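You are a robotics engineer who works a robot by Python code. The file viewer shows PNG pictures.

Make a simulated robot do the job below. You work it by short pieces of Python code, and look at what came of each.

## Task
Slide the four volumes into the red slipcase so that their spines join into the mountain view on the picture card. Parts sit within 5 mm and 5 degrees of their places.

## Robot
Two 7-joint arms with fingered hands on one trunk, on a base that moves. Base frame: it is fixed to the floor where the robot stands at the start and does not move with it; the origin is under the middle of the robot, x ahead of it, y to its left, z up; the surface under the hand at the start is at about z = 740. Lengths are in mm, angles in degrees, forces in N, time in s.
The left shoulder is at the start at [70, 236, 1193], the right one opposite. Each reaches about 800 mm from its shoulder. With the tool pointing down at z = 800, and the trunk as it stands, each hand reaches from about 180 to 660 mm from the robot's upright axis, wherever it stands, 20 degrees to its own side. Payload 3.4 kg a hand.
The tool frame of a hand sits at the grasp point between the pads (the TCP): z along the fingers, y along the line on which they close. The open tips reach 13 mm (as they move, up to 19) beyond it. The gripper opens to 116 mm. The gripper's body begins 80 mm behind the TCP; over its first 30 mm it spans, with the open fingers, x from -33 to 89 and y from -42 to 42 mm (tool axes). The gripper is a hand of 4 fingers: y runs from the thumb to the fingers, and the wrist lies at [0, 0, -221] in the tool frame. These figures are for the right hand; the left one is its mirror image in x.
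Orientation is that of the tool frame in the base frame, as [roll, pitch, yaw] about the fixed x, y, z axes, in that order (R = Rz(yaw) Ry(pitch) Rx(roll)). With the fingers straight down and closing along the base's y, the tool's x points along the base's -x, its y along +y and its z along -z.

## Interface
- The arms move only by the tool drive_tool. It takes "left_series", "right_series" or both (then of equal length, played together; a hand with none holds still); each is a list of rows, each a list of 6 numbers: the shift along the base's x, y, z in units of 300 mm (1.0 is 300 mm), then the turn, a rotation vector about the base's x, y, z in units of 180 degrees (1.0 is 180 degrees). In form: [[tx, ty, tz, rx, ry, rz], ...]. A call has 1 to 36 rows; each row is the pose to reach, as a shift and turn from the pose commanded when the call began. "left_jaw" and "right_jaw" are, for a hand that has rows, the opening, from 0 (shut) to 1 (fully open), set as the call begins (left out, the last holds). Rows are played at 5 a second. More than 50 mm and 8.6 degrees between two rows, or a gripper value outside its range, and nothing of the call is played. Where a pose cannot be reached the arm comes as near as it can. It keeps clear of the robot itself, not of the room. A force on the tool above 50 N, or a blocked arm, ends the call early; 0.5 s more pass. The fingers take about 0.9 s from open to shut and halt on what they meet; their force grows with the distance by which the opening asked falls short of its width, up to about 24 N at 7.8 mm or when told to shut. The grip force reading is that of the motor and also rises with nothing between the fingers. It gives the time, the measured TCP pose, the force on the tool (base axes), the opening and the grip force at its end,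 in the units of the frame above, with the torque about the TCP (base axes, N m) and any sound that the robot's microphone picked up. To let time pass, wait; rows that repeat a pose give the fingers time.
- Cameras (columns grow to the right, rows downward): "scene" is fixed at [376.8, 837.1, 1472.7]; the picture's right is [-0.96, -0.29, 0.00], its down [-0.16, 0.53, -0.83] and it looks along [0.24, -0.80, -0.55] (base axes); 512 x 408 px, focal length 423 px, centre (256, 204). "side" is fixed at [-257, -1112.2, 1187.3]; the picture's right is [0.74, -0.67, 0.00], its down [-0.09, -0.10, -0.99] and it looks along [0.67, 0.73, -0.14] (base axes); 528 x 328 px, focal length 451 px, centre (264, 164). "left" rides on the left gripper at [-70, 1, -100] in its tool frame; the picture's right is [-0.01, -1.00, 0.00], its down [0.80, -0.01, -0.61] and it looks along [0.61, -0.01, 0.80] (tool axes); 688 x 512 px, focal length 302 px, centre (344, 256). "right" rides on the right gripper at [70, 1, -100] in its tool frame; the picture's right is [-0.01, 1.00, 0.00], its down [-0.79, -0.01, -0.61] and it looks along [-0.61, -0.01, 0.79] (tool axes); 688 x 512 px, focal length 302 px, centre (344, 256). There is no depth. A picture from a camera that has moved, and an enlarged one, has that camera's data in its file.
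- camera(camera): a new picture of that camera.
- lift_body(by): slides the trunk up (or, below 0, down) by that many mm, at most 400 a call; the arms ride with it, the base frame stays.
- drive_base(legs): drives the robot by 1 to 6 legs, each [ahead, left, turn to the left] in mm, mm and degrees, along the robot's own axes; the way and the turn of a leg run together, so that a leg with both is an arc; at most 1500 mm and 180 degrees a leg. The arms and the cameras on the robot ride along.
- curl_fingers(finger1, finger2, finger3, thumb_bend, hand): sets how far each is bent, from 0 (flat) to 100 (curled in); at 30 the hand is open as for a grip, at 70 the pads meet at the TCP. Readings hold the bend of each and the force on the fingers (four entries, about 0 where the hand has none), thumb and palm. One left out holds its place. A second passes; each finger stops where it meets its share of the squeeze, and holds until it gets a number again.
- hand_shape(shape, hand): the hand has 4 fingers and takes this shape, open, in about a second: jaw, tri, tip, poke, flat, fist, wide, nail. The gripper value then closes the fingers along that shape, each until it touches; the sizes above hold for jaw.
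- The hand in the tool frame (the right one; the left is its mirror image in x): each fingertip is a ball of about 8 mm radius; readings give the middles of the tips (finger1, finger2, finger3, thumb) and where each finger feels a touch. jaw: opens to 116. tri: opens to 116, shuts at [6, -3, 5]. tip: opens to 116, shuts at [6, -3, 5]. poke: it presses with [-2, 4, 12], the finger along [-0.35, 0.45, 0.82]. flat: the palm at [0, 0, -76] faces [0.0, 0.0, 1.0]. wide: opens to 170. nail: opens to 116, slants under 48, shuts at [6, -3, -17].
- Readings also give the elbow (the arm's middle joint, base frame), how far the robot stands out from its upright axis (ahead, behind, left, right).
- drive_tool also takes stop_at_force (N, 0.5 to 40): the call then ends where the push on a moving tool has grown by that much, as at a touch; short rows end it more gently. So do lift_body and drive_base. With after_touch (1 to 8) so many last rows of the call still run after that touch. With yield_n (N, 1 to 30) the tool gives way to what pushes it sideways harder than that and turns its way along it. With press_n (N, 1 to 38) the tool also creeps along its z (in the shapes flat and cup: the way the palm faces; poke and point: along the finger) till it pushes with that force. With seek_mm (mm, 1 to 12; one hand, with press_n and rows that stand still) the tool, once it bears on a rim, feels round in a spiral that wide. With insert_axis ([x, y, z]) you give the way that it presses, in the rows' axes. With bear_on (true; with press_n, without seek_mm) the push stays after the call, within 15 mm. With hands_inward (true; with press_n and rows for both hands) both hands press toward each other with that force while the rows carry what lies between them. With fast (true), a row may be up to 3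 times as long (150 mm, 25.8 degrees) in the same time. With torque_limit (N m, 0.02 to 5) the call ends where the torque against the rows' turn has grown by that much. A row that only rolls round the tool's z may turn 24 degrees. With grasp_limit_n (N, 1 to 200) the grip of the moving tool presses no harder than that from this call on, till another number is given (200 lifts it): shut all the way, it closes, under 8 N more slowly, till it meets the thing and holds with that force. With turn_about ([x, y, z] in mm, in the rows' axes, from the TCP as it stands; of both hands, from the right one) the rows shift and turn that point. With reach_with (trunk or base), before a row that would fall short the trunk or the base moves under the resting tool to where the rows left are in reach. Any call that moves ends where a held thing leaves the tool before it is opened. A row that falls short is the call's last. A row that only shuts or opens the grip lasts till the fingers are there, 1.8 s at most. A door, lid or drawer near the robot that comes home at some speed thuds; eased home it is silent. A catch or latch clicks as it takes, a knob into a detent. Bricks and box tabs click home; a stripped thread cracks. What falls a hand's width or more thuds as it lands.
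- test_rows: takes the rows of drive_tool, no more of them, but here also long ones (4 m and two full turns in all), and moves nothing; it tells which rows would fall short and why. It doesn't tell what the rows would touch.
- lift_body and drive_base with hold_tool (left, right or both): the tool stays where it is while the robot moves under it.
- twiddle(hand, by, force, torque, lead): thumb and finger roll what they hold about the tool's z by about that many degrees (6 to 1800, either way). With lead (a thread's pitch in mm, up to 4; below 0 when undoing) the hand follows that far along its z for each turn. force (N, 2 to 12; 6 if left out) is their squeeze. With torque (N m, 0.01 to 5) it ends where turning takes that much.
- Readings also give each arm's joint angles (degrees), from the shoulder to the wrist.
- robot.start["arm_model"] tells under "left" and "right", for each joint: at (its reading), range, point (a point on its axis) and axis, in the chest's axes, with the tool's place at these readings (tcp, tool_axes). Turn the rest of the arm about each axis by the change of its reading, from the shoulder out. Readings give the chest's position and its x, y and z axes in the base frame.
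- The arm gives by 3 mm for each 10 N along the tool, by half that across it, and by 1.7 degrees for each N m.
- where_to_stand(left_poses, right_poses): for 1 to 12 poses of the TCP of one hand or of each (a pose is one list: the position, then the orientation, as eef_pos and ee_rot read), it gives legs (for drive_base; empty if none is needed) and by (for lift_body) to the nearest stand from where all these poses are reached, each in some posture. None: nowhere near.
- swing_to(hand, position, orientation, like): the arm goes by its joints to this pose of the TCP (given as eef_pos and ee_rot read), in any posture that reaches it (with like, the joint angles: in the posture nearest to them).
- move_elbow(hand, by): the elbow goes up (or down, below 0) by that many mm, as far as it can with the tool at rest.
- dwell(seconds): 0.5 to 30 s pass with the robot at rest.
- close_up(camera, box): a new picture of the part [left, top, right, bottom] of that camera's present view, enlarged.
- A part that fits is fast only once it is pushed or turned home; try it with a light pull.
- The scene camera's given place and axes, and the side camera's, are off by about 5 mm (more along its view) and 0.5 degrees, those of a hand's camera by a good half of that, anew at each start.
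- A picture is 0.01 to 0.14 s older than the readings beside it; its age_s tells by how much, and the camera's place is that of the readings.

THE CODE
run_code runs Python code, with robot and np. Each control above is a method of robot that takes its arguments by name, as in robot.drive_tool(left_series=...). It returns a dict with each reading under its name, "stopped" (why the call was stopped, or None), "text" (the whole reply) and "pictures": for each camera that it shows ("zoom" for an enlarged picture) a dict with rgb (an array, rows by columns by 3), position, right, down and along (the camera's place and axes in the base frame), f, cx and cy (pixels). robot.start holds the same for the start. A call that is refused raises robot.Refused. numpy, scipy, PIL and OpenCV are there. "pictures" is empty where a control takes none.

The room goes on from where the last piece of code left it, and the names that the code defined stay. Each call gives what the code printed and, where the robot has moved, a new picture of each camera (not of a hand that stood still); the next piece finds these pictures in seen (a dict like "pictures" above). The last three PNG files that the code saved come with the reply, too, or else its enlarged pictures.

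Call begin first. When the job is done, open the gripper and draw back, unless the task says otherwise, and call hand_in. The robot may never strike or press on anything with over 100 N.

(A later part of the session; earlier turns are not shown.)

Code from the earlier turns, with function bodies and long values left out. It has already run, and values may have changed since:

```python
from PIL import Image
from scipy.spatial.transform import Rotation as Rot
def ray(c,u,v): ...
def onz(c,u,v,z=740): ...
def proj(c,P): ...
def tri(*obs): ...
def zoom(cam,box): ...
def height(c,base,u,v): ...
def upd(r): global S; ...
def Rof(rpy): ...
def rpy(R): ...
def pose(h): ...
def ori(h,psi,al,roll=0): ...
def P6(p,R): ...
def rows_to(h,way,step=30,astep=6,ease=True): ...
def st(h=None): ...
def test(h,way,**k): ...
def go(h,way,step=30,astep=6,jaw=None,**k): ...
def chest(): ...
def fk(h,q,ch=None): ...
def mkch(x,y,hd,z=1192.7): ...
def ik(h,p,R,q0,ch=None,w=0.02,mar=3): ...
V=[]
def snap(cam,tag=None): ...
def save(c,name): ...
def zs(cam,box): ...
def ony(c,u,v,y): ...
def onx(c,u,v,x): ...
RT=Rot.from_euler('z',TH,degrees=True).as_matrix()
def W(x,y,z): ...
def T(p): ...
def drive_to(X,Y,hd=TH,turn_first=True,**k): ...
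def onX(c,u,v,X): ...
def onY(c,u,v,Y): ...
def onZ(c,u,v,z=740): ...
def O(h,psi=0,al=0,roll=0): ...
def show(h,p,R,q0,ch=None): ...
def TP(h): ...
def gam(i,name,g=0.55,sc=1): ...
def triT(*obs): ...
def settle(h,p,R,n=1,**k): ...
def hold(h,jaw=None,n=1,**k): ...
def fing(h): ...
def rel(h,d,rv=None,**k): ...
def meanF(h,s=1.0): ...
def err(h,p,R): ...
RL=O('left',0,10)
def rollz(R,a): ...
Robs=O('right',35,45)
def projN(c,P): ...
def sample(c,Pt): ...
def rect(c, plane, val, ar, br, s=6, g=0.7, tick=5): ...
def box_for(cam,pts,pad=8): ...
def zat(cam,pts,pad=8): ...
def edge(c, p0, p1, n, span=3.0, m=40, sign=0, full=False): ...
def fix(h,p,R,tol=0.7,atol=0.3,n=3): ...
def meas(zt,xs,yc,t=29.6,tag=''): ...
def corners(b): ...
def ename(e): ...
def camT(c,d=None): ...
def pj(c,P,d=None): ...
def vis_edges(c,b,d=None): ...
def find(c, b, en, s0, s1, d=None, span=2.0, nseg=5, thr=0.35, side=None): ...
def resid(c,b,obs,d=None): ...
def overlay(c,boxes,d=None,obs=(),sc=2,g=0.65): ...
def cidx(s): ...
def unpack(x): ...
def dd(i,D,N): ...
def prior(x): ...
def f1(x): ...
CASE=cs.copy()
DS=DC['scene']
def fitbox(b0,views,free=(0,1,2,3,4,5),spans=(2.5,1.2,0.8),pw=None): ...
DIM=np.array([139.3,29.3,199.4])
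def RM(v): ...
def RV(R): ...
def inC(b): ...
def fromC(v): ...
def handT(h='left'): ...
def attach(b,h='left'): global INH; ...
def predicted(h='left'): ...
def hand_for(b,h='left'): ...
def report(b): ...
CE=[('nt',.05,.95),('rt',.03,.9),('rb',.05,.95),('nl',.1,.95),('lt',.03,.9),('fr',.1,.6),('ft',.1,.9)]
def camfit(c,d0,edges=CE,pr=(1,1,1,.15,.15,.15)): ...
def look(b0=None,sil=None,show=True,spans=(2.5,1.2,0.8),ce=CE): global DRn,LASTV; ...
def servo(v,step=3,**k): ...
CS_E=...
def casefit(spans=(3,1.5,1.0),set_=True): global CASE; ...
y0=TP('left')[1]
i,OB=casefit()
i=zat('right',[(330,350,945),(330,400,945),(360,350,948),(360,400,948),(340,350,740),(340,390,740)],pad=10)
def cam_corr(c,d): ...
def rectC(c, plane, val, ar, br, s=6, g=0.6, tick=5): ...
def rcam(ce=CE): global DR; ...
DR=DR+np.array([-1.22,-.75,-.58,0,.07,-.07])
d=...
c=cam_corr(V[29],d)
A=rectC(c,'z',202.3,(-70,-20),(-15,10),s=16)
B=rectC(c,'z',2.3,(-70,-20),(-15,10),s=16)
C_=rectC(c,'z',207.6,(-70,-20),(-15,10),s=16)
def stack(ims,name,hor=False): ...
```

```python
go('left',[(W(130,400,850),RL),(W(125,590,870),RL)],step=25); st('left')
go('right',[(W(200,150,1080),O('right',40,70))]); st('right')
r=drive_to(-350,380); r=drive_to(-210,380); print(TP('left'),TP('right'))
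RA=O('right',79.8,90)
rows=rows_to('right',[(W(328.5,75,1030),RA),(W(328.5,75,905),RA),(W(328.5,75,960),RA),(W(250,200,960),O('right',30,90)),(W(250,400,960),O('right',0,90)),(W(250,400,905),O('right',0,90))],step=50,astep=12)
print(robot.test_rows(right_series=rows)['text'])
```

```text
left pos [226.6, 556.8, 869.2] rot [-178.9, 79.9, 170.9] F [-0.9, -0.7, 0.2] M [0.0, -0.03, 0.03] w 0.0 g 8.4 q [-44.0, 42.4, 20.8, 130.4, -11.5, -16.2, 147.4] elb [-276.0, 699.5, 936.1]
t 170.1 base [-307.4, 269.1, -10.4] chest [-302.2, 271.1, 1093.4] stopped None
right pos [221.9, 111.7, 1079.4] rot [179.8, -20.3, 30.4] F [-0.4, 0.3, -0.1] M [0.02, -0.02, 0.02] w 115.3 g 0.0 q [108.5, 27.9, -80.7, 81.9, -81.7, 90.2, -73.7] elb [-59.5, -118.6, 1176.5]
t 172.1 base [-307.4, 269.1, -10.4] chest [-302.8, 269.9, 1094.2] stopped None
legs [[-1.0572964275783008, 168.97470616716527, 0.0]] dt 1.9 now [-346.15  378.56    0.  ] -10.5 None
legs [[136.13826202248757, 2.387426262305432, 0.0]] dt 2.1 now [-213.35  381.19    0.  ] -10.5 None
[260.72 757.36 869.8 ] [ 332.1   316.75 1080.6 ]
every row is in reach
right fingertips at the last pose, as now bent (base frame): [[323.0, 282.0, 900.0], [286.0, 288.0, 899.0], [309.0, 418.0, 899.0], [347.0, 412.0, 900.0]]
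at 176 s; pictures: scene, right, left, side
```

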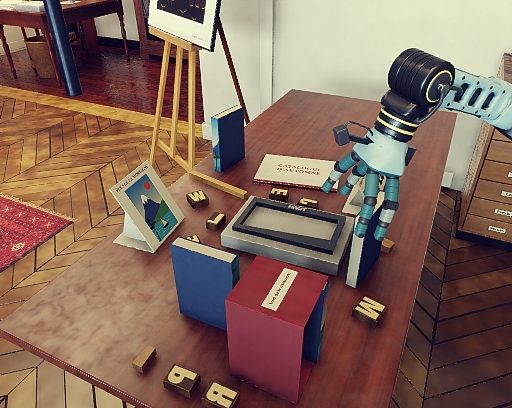

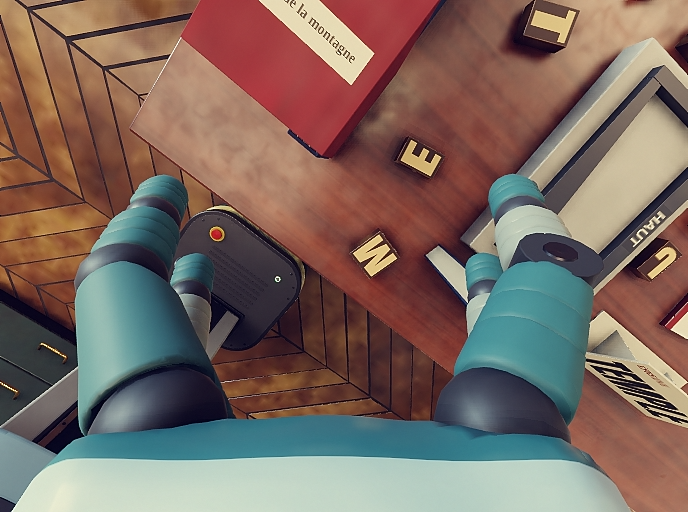

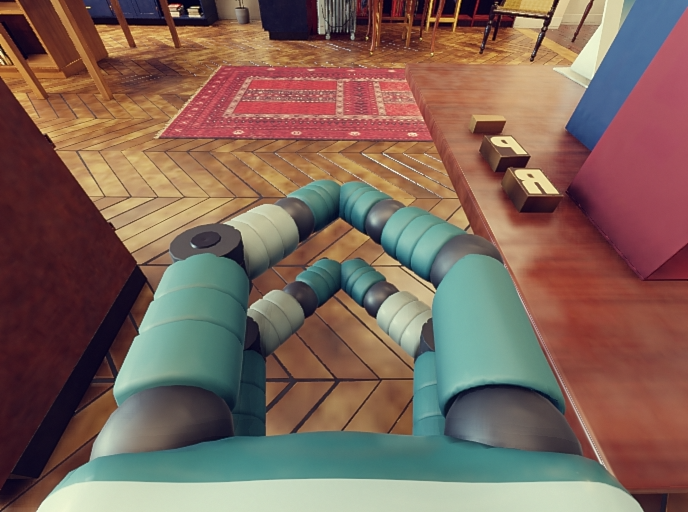

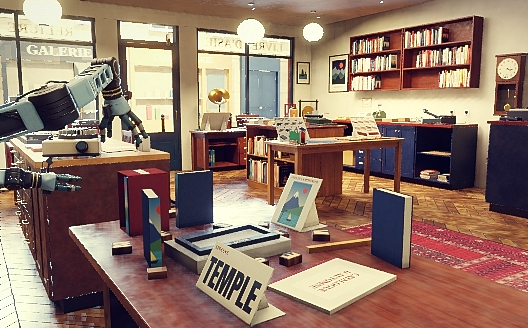

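```python
DRM=np.array([2.3,0.0,0.0,-0.11,0.08,0.0])
go('right',[(W(328.5,75,1010),RA)],jaw=0.7); st('right')
iA=snap('right'); c=cam_corr(V[iA],DRM)
rect(c,'z',939.8,(-10,160),(280,380),s=6).save('a.png')
```

```text
right pos [335.8, 15.2, 1008.5] rot [-180.0, -0.2, 69.7] F [0.3, 0.0, -0.2] M [0.01, 0.0, -0.01] w 81.8 g 0.2 q [102.5, 47.4, -84.1, 74.1, -85.7, 106.7, -142.1] elb [49.5, -46.1, 1143.7]
t 178.4 base [-143.2, 412.7, -10.5] chest [-141.0, 413.3, 1093.4] stopped None
at 178 s; pictures: scene, right, side, a.png
```

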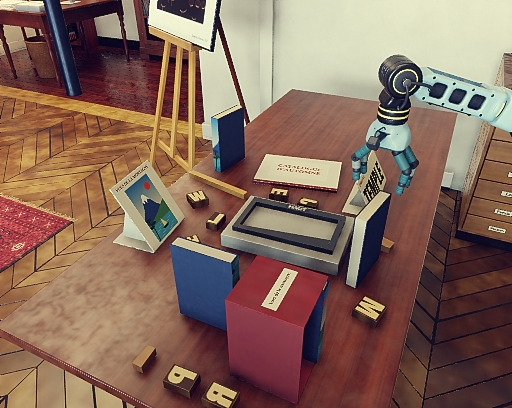

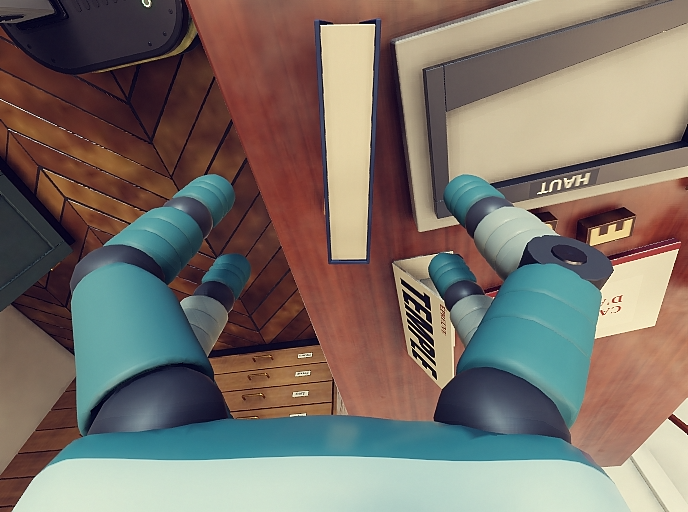

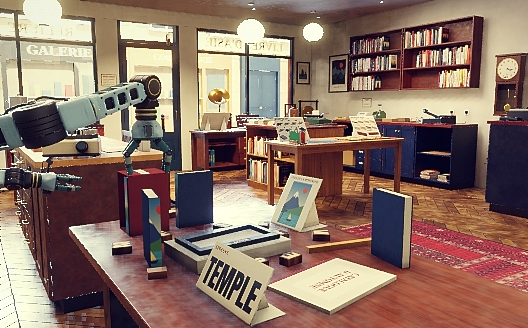

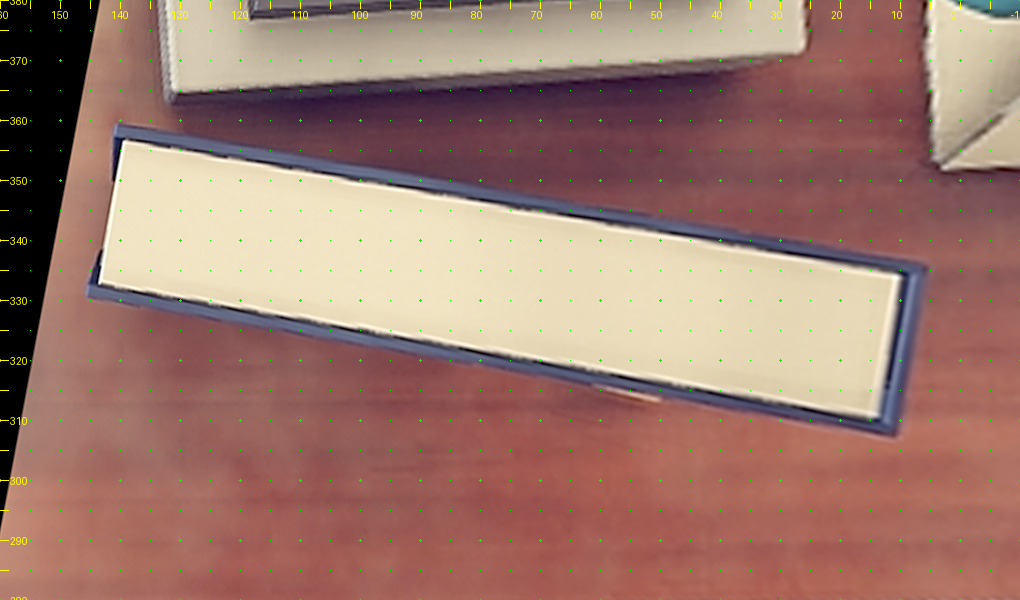

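```python
def grip(h):
    hold(h,jaw=0.36); hold(h,jaw=0.0,n=3,grasp_limit_n=6); fing(h)
    r=hold(h,jaw=0.0,n=3,grasp_limit_n=200); fing(h); print(r.get(h+'_touch'))
RA=O('right',80.3,90)
go('right',[(W(333.3,75.5,965),RA)],step=20)
r=go('right',[(W(333.3,75.5,905),RA)],step=12,stop_at_force=4); print(err('right',W(333.3,75.5,905),RA))
assert not r['stopped']
grip('right'); GA=pose('right')
rel('right',[0,0,15],step=4); print(meanF('right'))
rel('right',[-10,0,45],step=10); fing('right'); print(TP('right'))
```

```text
([-0.3, -1.0, 0.3], [0.18, -0.13, -0.1])
right w 25.3 g 5.3 ff [6.0, 5.6, 5.3, 0.0, 6.6, 0.0] tips [[19.2, 21.3, 5.0], [-18.7, 21.2, 3.6], [-19.6, -19.7, 5.6], [19.0, -19.5, 5.0]] F [0.23 0.45 0.1 ] M [0.02, -0.01, 0.04]
right w 25.0 g 23.9 ff [22.5, 21.9, 21.2, 0.1, 23.2, 0.0] tips [[20.0, 19.6, 5.5], [-18.4, 19.8, 4.4], [-18.6, -18.7, 3.3], [19.3, -19.4, 4.3]] F [-0.23 -0.45  0.4 ] M [0.01, -0.07, 0.02]
[[18.8, 16.9, 4.6], [-18.5, 15.6, 3.0], [-19.7, -13.4, 3.5], [19.0, -14.5, 3.9]]
([-0.05, -0.04, -5.67], [-0.02, 0.01, 0.03])
right w 25.1 g 23.9 ff [22.8, 21.7, 21.2, 0.0, 23.0, 0.0] tips [[20.0, 19.6, 5.5], [-18.4, 19.8, 4.4], [-18.6, -18.7, 3.3], [19.3, -19.4, 4.3]] F [ 0.3  -0.56 -5.8 ] M [0.0, 0.0, 0.0]
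[322.99  74.19 963.6 ]
at 191 s; pictures: scene, right, side
```

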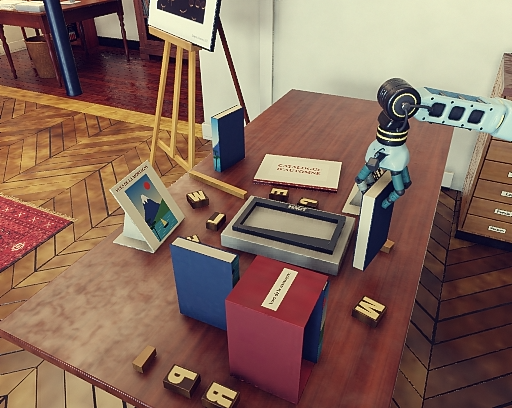

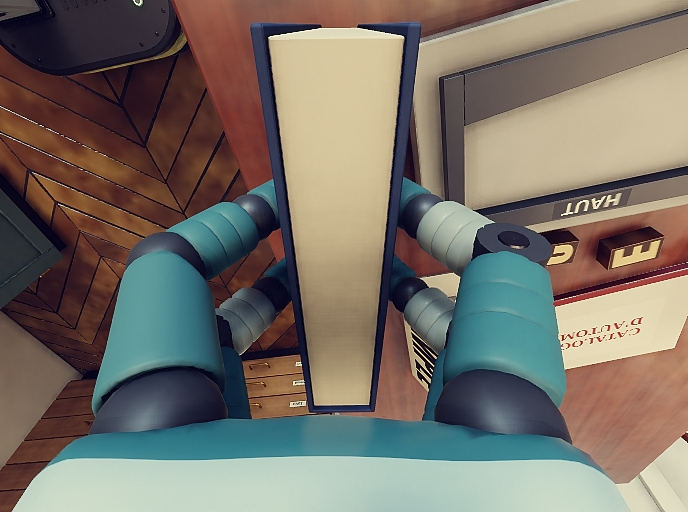

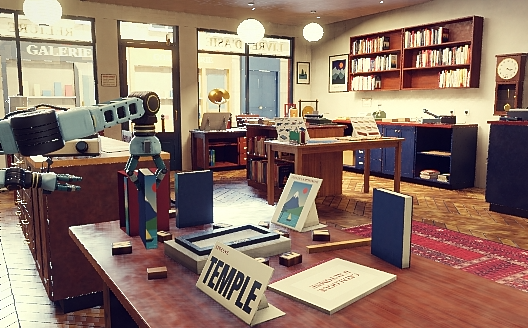

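```python
def Rz(a): return Rot.from_euler('z',a,degrees=True).as_matrix()
def setdown(h,p,R):
    go(h,[(p+np.array([0,0,8.]),R)],step=12)
    r=go(h,[(p-np.array([0,0,6.]),R)],step=1.5,stop_at_force=3); f,m=meanF(h,0.7); print(TP(h),f,m)
    for k in range(4):
        if f[2]>-2.2: break
        rel(h,[0,0,-0.7]); f,m=meanF(h,0.7); print(f,m)
    assert f[2]>-2.5
    hold(h,jaw=0.30,n=3); hold(h,jaw=0.55,n=2); fing(h)
R1=Rz(-80.3+0.7)@GA[1]
go('right',[(W(260,140,965),Rz(-20)@GA[1]),(W(245,220,965),R1),(W(250,399.5,965),R1)],step=18,astep=5); st('right'); print(TP('right'))
setdown('right',W(252,399.5,905),R1)
rel('right',[0,0,90],step=15)
```

```text
right pos [316.6, 351.4, 965.7] rot [179.8, -0.3, -8.9] F [-0.7, -0.3, -5.1] M [-0.04, 0.03, -0.03] w 25.1 g 23.8 q [102.3, 10.2, -88.1, 81.0, -79.1, 95.9, -19.7] elb [146.1, 99.7, 1154.7]
t 197.4 base [-143.2, 412.7, -10.5] chest [-141.0, 414.9, 1092.9] stopped None
[250.07 401.48 965.7 ]
STOPPED stopped in row 10 (right hand): the force on the tool changed by as much as was asked; the commanded pose now lies on the row's line, as far along as the tool got
[253.53 397.42 905.4 ] [0.81, 0.26, -3.94] [0.05, 0.08, -0.04]
[0.51, 0.11, -4.09] [0.03, 0.01, -0.03]
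[-0.51, 0.02, -3.96] [-0.03, 0.0, -0.02]
[0.28, -0.22, 0.66] [-0.01, 0.03, 0.02]
right w 63.1 g 0.0 ff [0.1, 0.0, 0.0, 0.1, 0.0, 0.0] tips [[19.3, 40.3, 5.5], [-19.2, 39.3, 4.1], [-18.7, -39.7, 4.7], [18.9, -39.2, 4.6]] F [-0.26  1.48 -0.1 ] M [0.03, -0.05, -0.01]
at 212 s; pictures: scene, right, side
```

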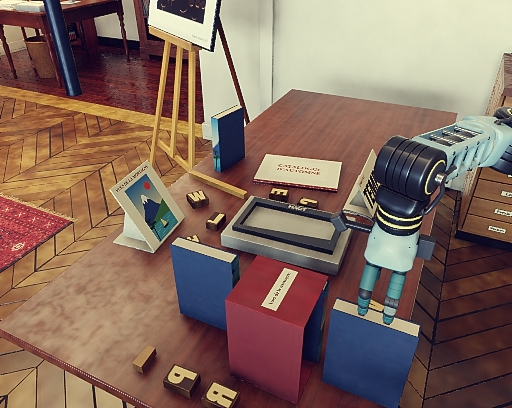

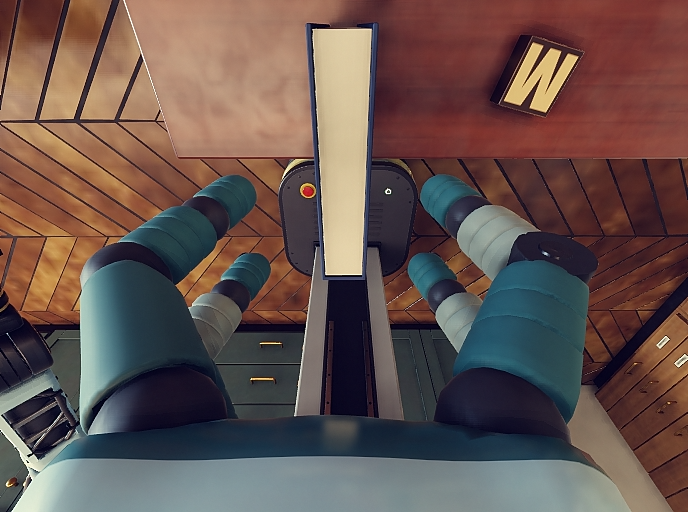

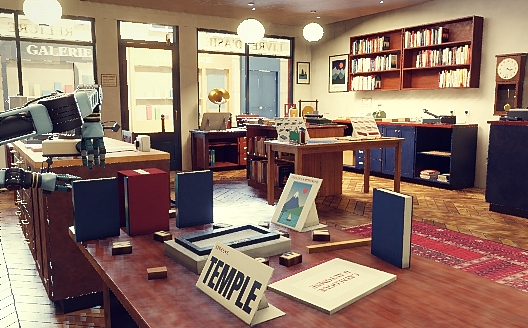

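```python
go('right',[(W(300,400,1090),O('right',20,65))],jaw=1.0)
r=drive_to(-350,380); r=drive_to(-350,240); print(TP('left'),TP('right'))
RL=O('left',0.7,10)
pobs=W(290,355,1040)
go('right',[(pobs,Robs)]); st('right')
rows=rows_to('left',[(W(130,398,850),RL),(W(345,398,850),RL),(W(345,398,810),RL)],step=40); print(robot.test_rows(left_series=rows)['text'])
go('left',[(W(130,398,850),RL)],step=20,jaw=0.6,grasp_limit_n=200); st('left')
casefit(); DR=DRM.copy()
k,d,ob=rcam([('nt',.05,.95),('rt',.03,.9),('rb',.05,.95),('nl',.1,.95),('lt',.03,.9),('ft',.1,.9)]); DR=d; overlay(k,[CASE],d,ob).save('c.png')
b=look(np.r_[253,398.5,839.8,0,0,0.7,DIM],spans=(4,2,1,0.8))
```

```text
legs [[-136.63364552634602, -2.145874537405085, 0.0]] dt 2.0 now [-354.22  381.09    0.  ] -10.3 None
legs [[4.7117768439647385, -141.07177280449744, 0.0]] dt 1.7 now [-352.24  239.95    0.  ] -10.3 None
[125.56 614.64 870.  ] [ 164.36  257.11 1090.2 ]
right pos [347.3, 301.2, 1038.9] rot [179.9, -44.8, 25.0] F [0.5, 0.2, -0.5] M [0.0, -0.01, 0.01] w 115.9 g 0.1 q [100.3, 3.0, -85.2, 63.6, -104.4, 59.3, -59.5] elb [-4.6, 17.5, 1145.2]
t 218.8 base [-304.8, 298.0, -10.3] chest [-298.0, 299.5, 1093.1] stopped None
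every row is in reach
left fingertips at the last pose, as now bent (base frame): [[419.0, 335.0, 828.0], [412.0, 337.0, 791.0], [410.0, 325.0, 791.0], [417.0, 324.0, 827.0]]
left pos [198.7, 370.4, 850.2] rot [179.3, 79.9, 169.9] F [-1.0, 0.4, 0.0] M [-0.01, 0.02, 0.03] w 69.5 g 0.1 q [-23.4, 11.7, -21.6, 132.0, -44.6, -36.4, 134.6] elb [-262.0, 576.0, 835.0]
t 221.6 base [-304.8, 298.0, -10.3] chest [-297.4, 300.1, 1092.7] stopped None
case [417.61 416.27   0.67] moved [-0.22 -0.   -0.04] [0.22]
cam [ 0.42 -0.62  1.19 -0.12 -0.11 -0.01] rms 0.18
cam [ 0.03 -0.16 -0.05 -0.04 -0.01  0.01] case rms 0.16 rms [0.35, 0.32] vs predicted [ 0.92  0.4  -1.    0.07 -0.07 -0.31]
book in case frame [-94.51 -15.46  98.8    0.07  -0.07  -0.28] | fore corners rt [-24.91 -30.73 198.86] rb [-24.67 -30.48  -1.14] | spine rb [-164.26  -29.79   -1.3 ]
at 222 s; pictures: scene, right, left, side, c.png, a.png, b.png
```

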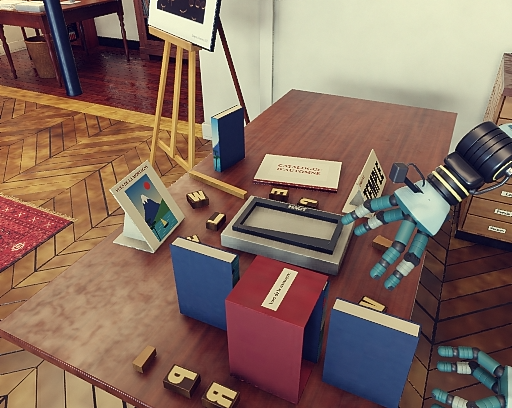

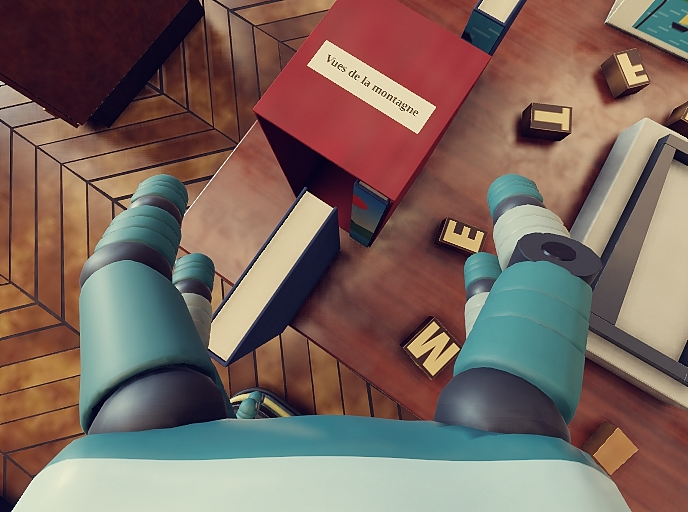

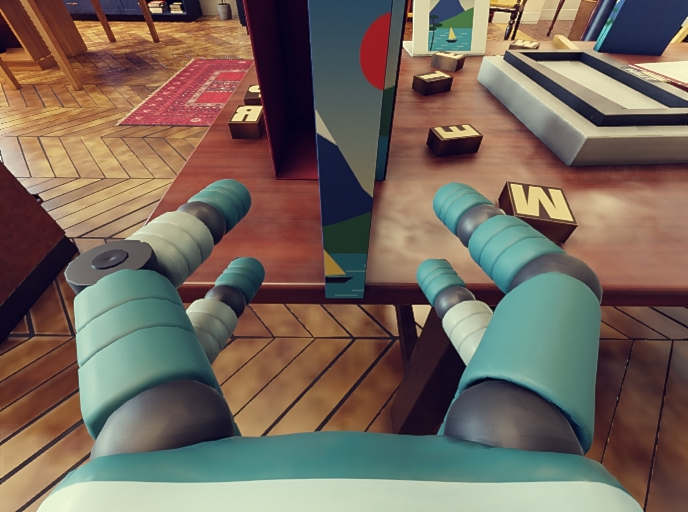

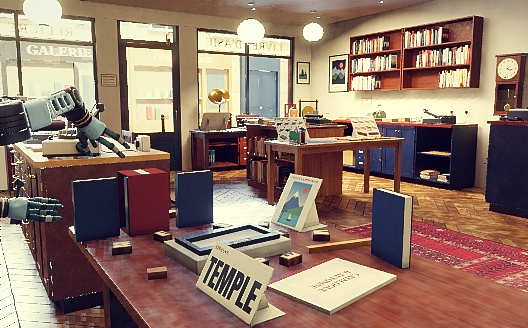

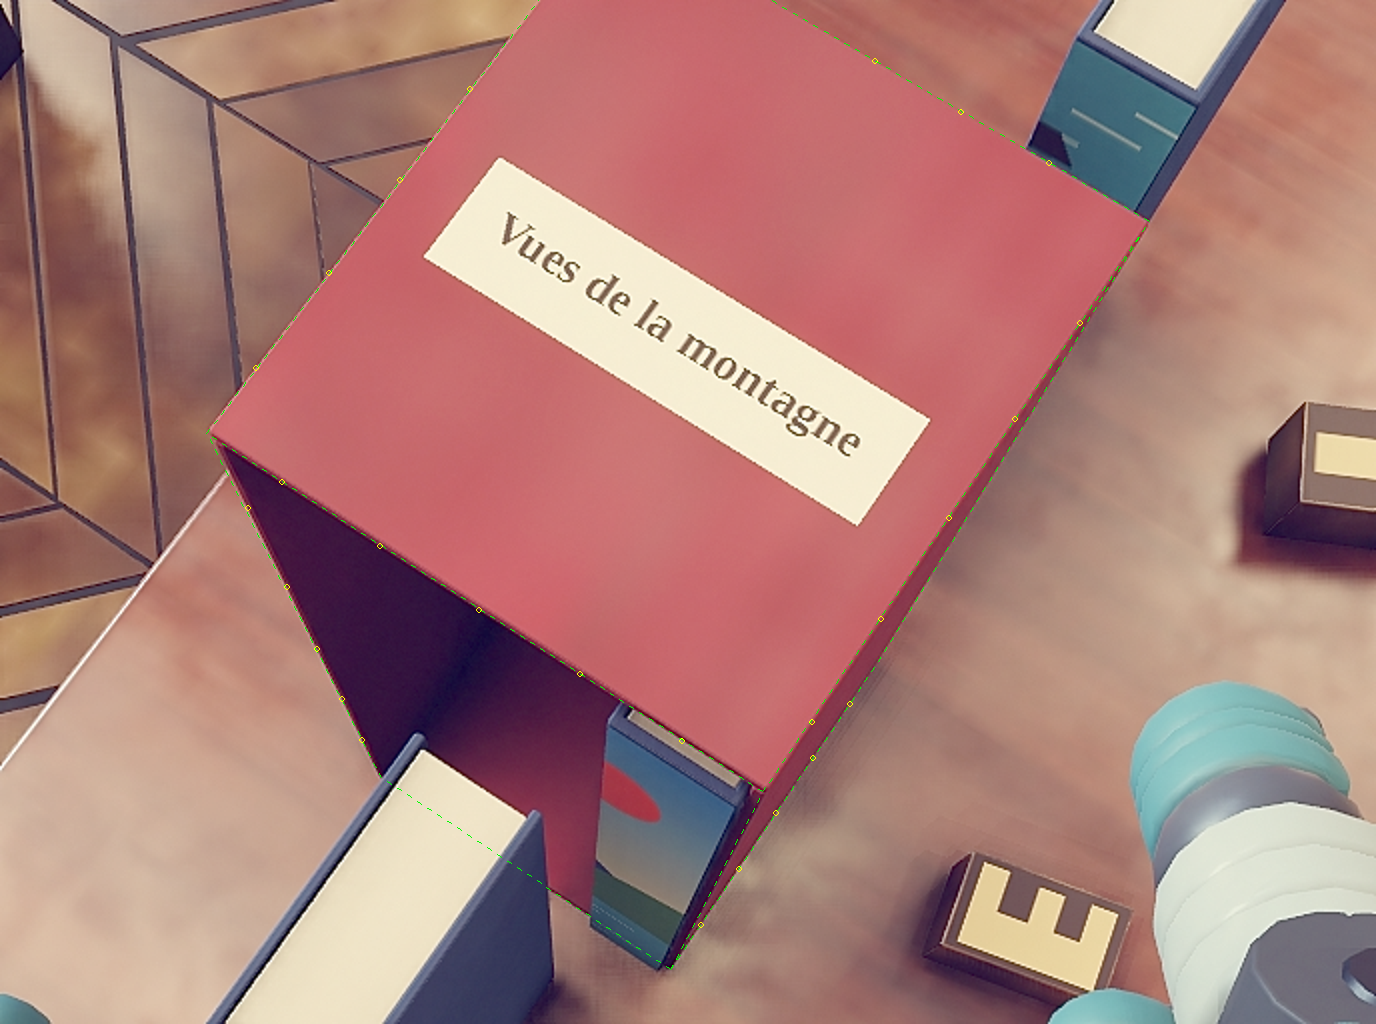

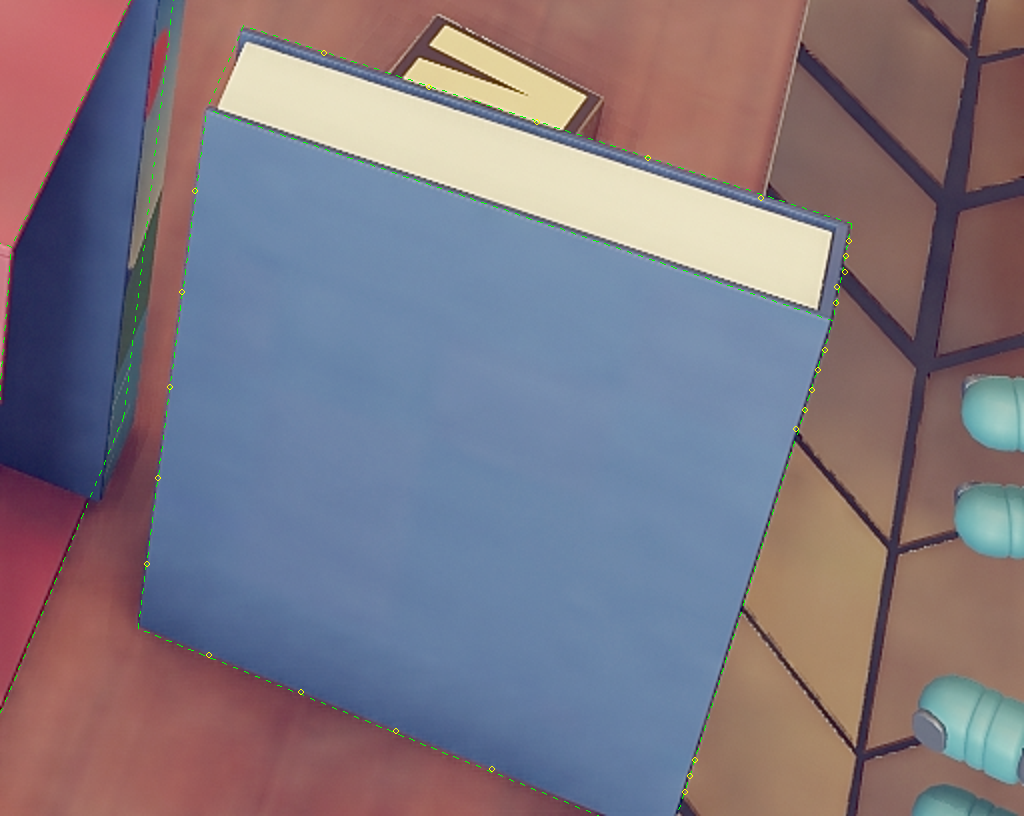

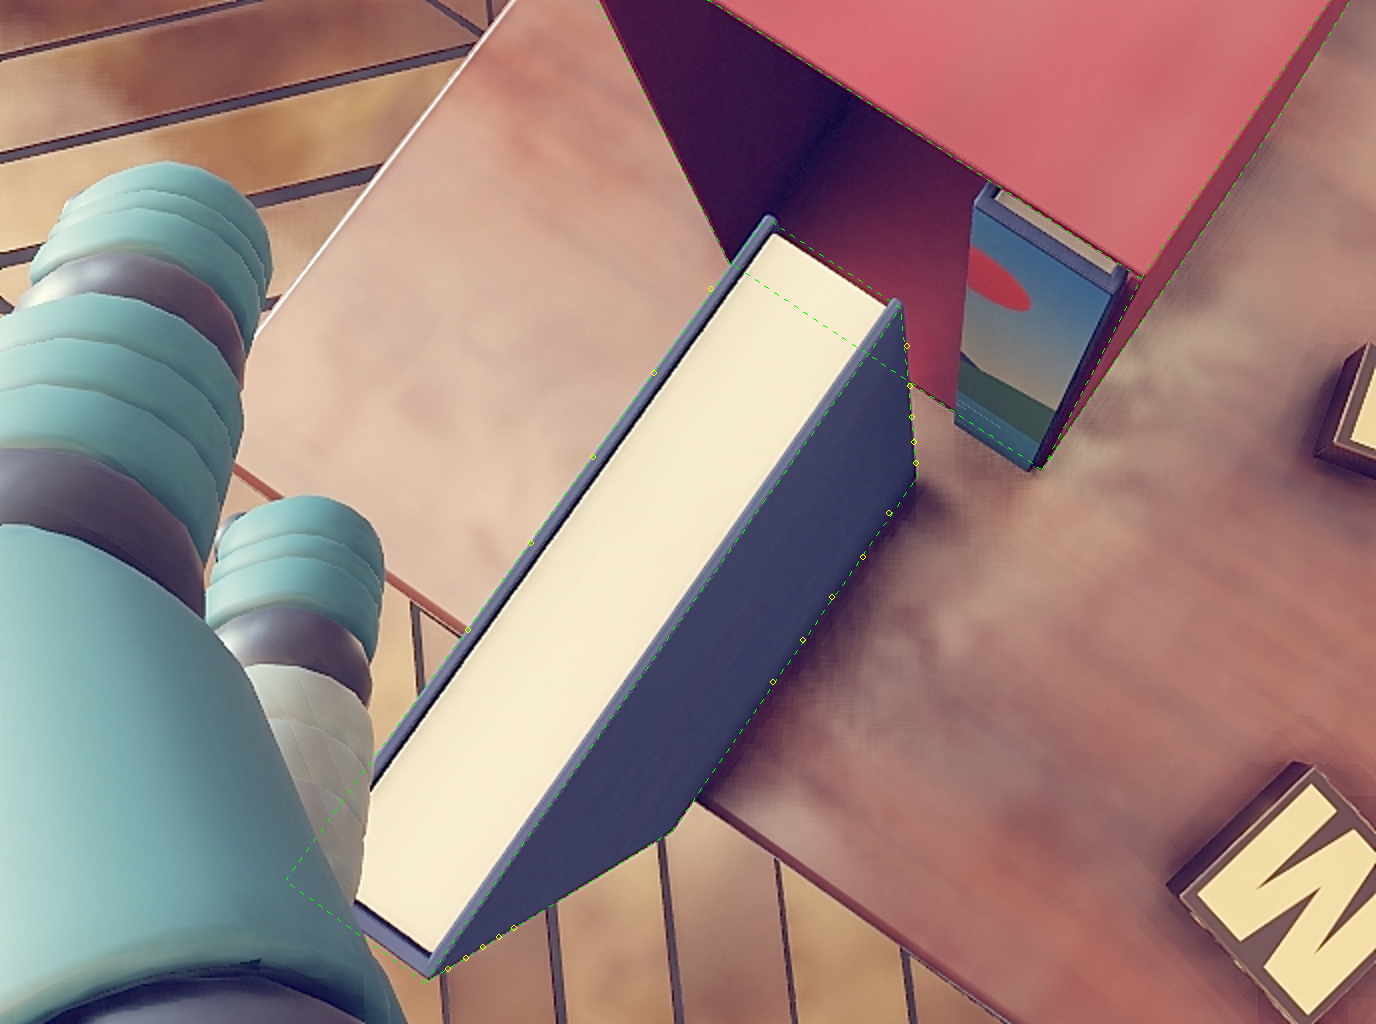

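```python
bref=inC(b)
pg=W(211,398.3,850)
r=go('left',[(pg,RL)],step=10,stop_at_force=4); print(err('left',pg,RL)); assert not r['stopped']
grip('left')
b=look(b,show=False,spans=(4,2,1,0.8)); attach(b)
rel('left',[0,0,3],step=1.5)
tv=[-92,-13.5,104.2,0,-1.2,0]; servo(tv); print(meanF('left'))
b=look(fromC([-92,-13.5,103,0,0,0]),show=False); attach(b)
tv=[-80,-13.5,102.8,0,-0.1,0]; servo(tv); print(meanF('left'))
b=look(fromC(tv)); attach(b)
```

```text
([1.8, -1.2, 0.5], [0.07, 0.1, -0.11])
left w 25.2 g 6.1 ff [5.5, 5.4, 5.1, 0.0, 5.6, 0.0] tips [[-18.6, 22.3, 4.4], [18.9, 22.7, 4.9], [20.1, -20.6, 4.8], [-17.1, -19.7, 4.5]] F [ 0.66 -0.29  0.7 ] M [0.04, 0.02, 0.0]
left w 25.8 g 24.0 ff [22.1, 21.4, 20.6, 0.0, 23.1, 0.0] tips [[-19.0, 20.9, 3.3], [18.1, 21.2, 3.9], [19.1, -18.8, 3.6], [-18.3, -18.8, 4.3]] F [ 0.84 -0.16  0.7 ] M [0.01, 0.01, 0.06]
[[-19.1, 15.3, 4.6], [18.5, 16.6, 4.0], [19.4, -13.1, 4.0], [-18.3, -14.9, 3.9]]
cam [-0.   -0.16  0.01 -0.03 -0.    0.02] case rms 0.16 rms [0.41, 0.27] vs predicted [-0.    0.18  0.06  0.08 -0.01 -0.01]
book in case frame [-94.51 -15.28  98.86   0.15  -0.08  -0.29] | fore corners rt [-24.93 -30.7  198.92] rb [-24.64 -30.17  -1.08] | spine rb [-164.24  -29.46   -1.29]
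([0.23, -0.18, -5.88], [0.02, 0.24, 0.0])
cam [-0.68  0.19 -1.01 -0.13 -0.04 -0.07] case rms 0.17 rms [0.37, 0.31] vs predicted [-1.18  1.12  0.68 -0.33  0.24 -0.15]
book in case frame [-93.17 -12.37 103.68  -0.33   0.24  -0.15] | fore corners rt [-22.99 -26.78 203.48] rb [-23.82 -27.92   3.48] | spine rb [-163.42  -27.56    4.06]
([-0.07, 0.15, -6.09], [-0.0, 0.24, 0.0])
cam [-0.75  0.2  -1.01 -0.12 -0.03 -0.08] case rms 0.18 rms [0.32, 0.31] vs predicted [-0.27  0.44  0.46  0.1  -0.46  0.25]
book in case frame [-80.27 -13.06 103.26   0.09  -0.56   0.25] | fore corners rt [-11.39 -27.72 203.91] rb [ -9.42 -27.39   3.92] | spine rb [-149.01  -28.      2.55]
at 234 s; pictures: scene, left, side, a.png, b.png
```

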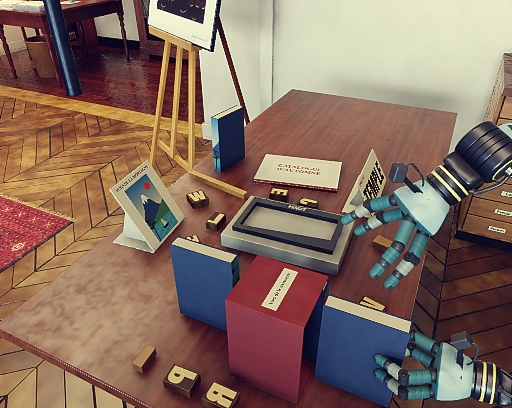

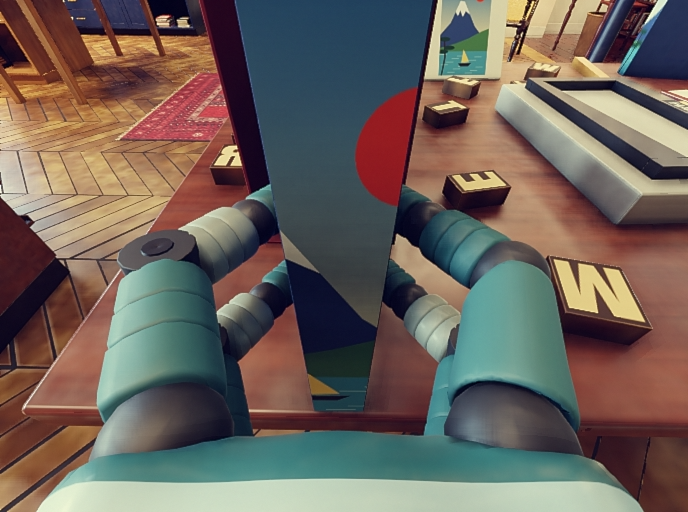

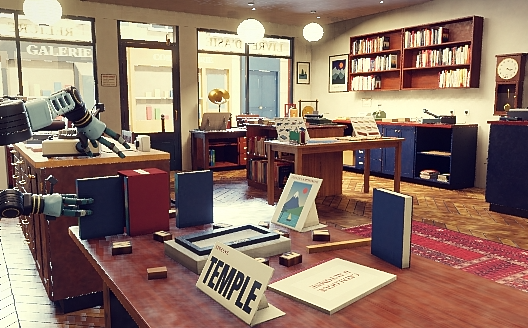

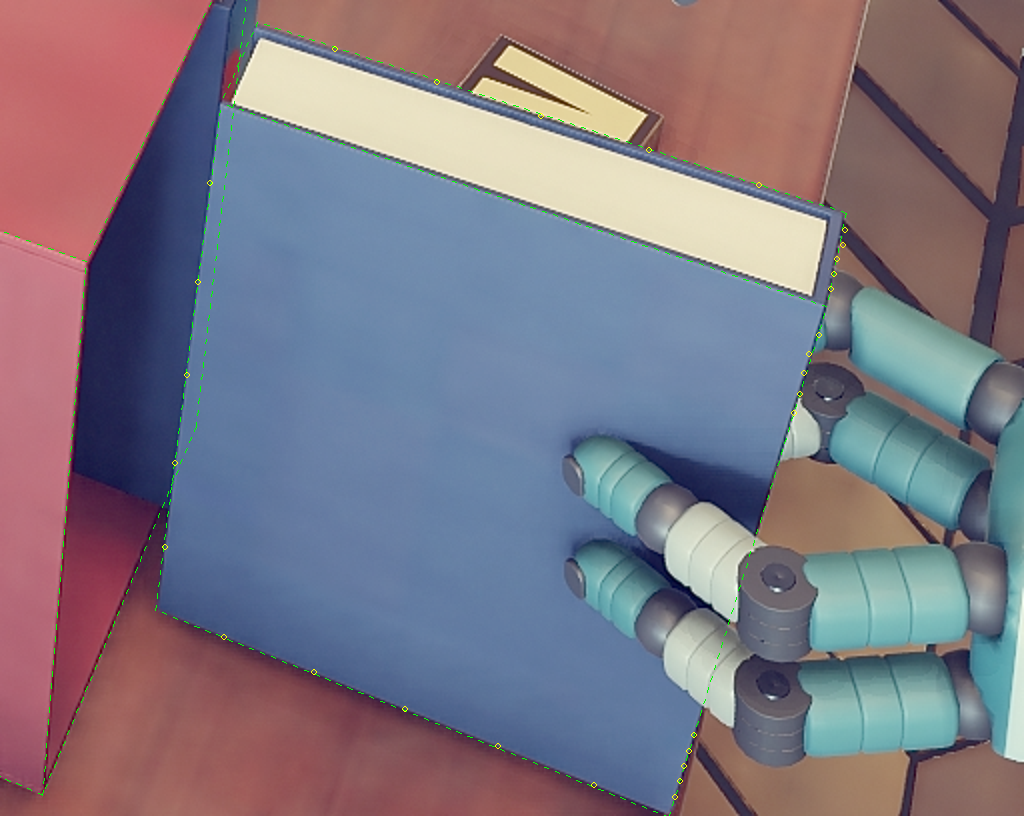

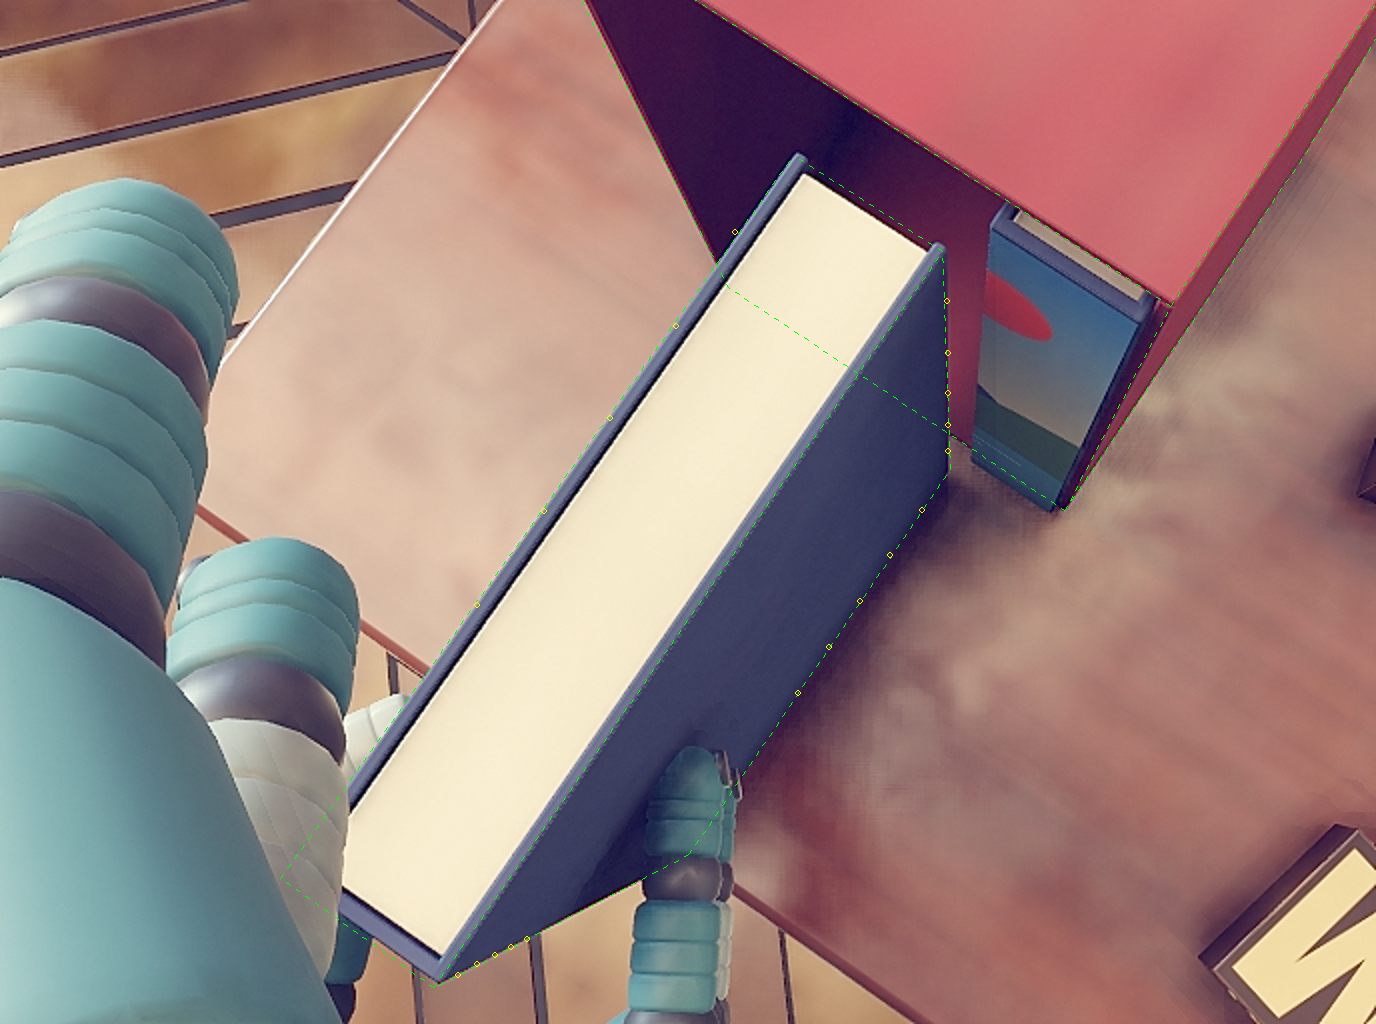

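```python
tv=[-78,-14,102.7,0,-0.1,0]; servo(tv)
b=look(fromC(tv),show=False); attach(b)
tv=[-53,-14,102.8,0,-0.1,0]; r=servo(tv,step=2,stop_at_force=2.5); print(meanF('left')); assert not r['stopped']
SIN={'scene':[('rt',.03,.6,'out'),('lb',.03,.6,None),('nl',.03,.2,None),('nl',.8,.97,None),('nt',.1,.9,'out')],
     'right':[('lt',.3,.7,'out'),('rb',.4,.8,None),('nr',.75,.97,None)]}
b=look(fromC(tv),sil=SIN,show=False); attach(b)
tv=[15,-14.6,102.9,0,-0.1,0]; r=servo(tv,step=4,stop_at_force=2.5); print(meanF('left'))
casefit()
k,d,ob=rcam([('nt',.05,.95),('rt',.03,.9),('rb',.05,.95),('nl',.1,.95),('lt',.03,.9),('ft',.1,.9)])
def topview(d,yr=(-65,15),xr=(-60,10),z=203.5,name='a'):
    pts=[fromC([x,y,z,0,0,0])[:3] for x in xr for y in yr]
    c=cam_corr(zoom('right',box_for('right',pts,4)),d); I=rectC(c,'z',z,yr,xr,s=12); I.save(name+'.png'); return c
c=topview(d)
```

```text
cam [-0.62  0.1  -1.06 -0.14 -0.04 -0.07] case rms 0.16 rms [0.31, 0.32] vs predicted [-0.19  1.1   0.12  0.11 -0.08 -0.15]
book in case frame [-78.17 -12.9  102.82   0.11  -0.18  -0.15] | fore corners rt [ -8.73 -28.07 203.01] rb [ -8.1  -27.7    3.01] | spine rb [-147.7   -27.32    2.57]
([0.26, -0.04, -5.73], [-0.02, 0.25, -0.01])
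cam [-0.79  0.27 -1.07 -0.11 -0.01 -0.09] case rms 0.2 rms [0.46, 0.33] vs predicted [ 0.07 -1.42  0.91 -0.22 -0.1   0.63]
book in case frame [-52.94 -15.42 103.71  -0.22  -0.2    0.63] | fore corners rt [ 16.67 -29.06 204.01] rb [ 17.37 -29.84   4.01] | spine rb [-122.22  -31.38    3.53]
([-0.35, -0.1, -4.95], [0.03, 0.18, 0.04])
case [417.87 416.32   0.75] moved [0.26 0.05 0.08] [0.21]
cam [-0.54  0.16 -1.07 -0.12 -0.03 -0.12] rms 0.21
at 244 s; pictures: scene, left, side, a.png
```

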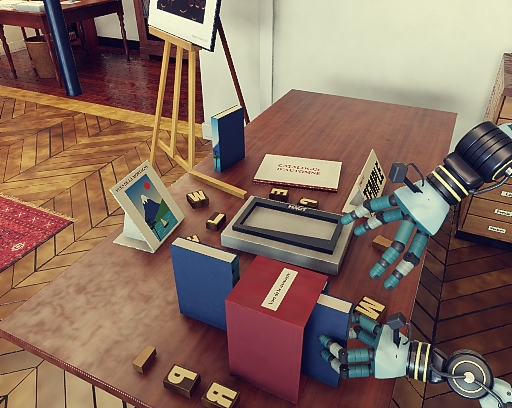

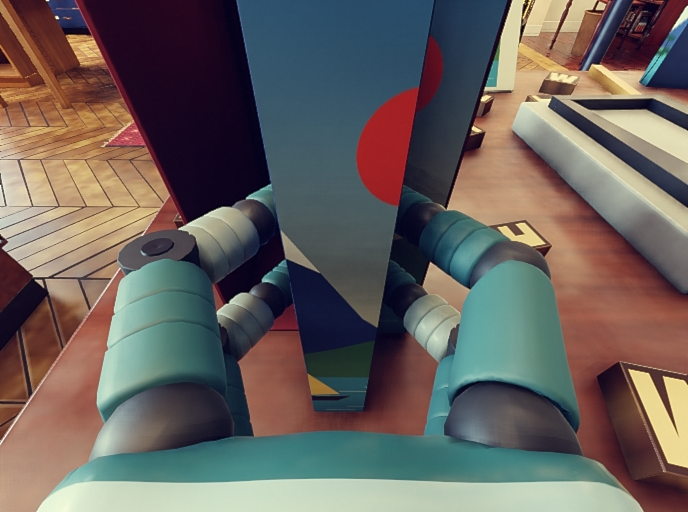

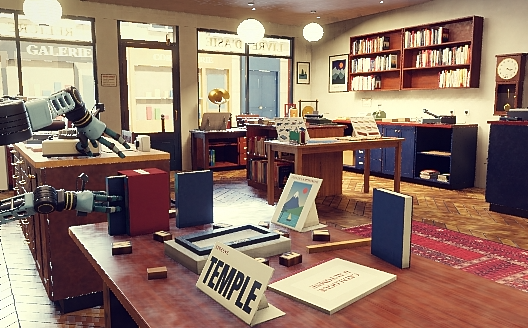

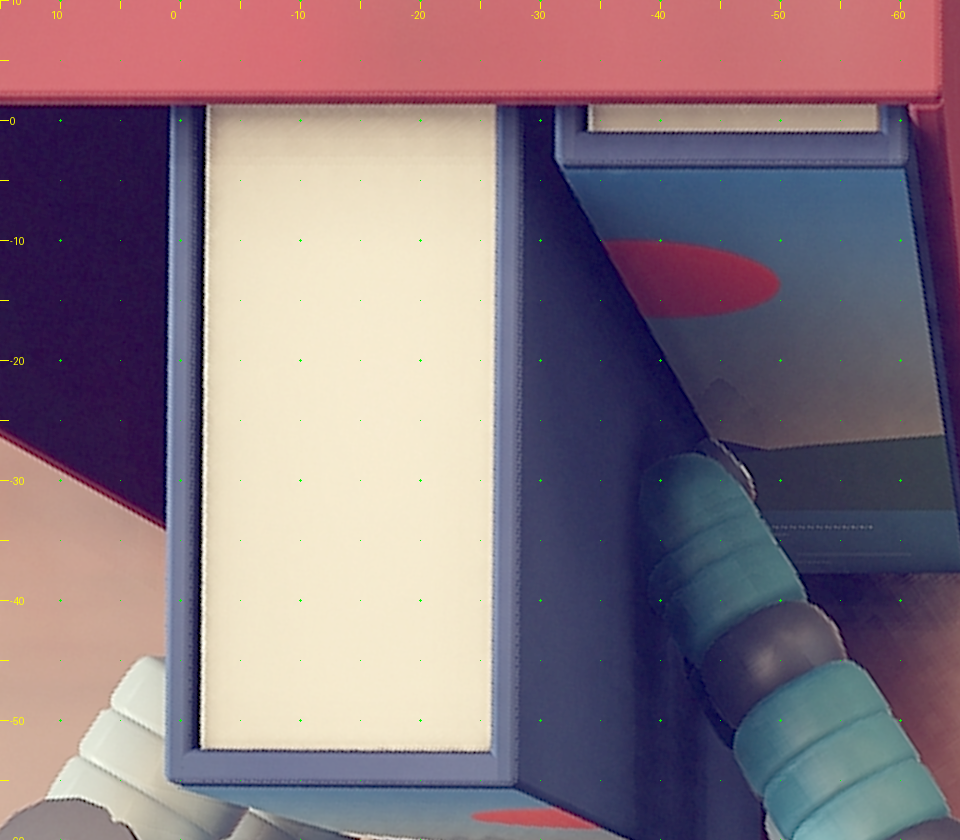

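```python
rel('left',[0,-1.8,0.3],rv=[0,0,0.3]); print(meanF('left'))
for k in range(4):
    rel('left',[0,-0.6,0]); f,m=meanF('left'); print(f,m)
    if f[1]>1.0: break
casefit()
k,d,ob=rcam([('nt',.05,.95),('rt',.03,.9),('rb',.05,.95),('nl',.1,.95),('lt',.03,.9),('ft',.1,.9)]); c=topview(d)
```

```text
([0.08, -0.18, -5.79], [-0.01, 0.21, -0.02])
[-0.22, 0.3, -5.55] [-0.03, 0.24, 0.04]
[0.03, 0.39, -5.67] [-0.02, 0.22, 0.03]
[0.3, 0.41, -5.25] [-0.01, 0.25, 0.03]
[0.12, 0.62, -5.29] [-0.06, 0.2, 0.06]
case [417.68 415.57   1.05] moved [-0.19 -0.75  0.3 ] [0.2]
cam [-0.6   0.13 -1.11 -0.13 -0.02 -0.15] rms 0.22
at 252 s; pictures: scene, left, side, a.png
```

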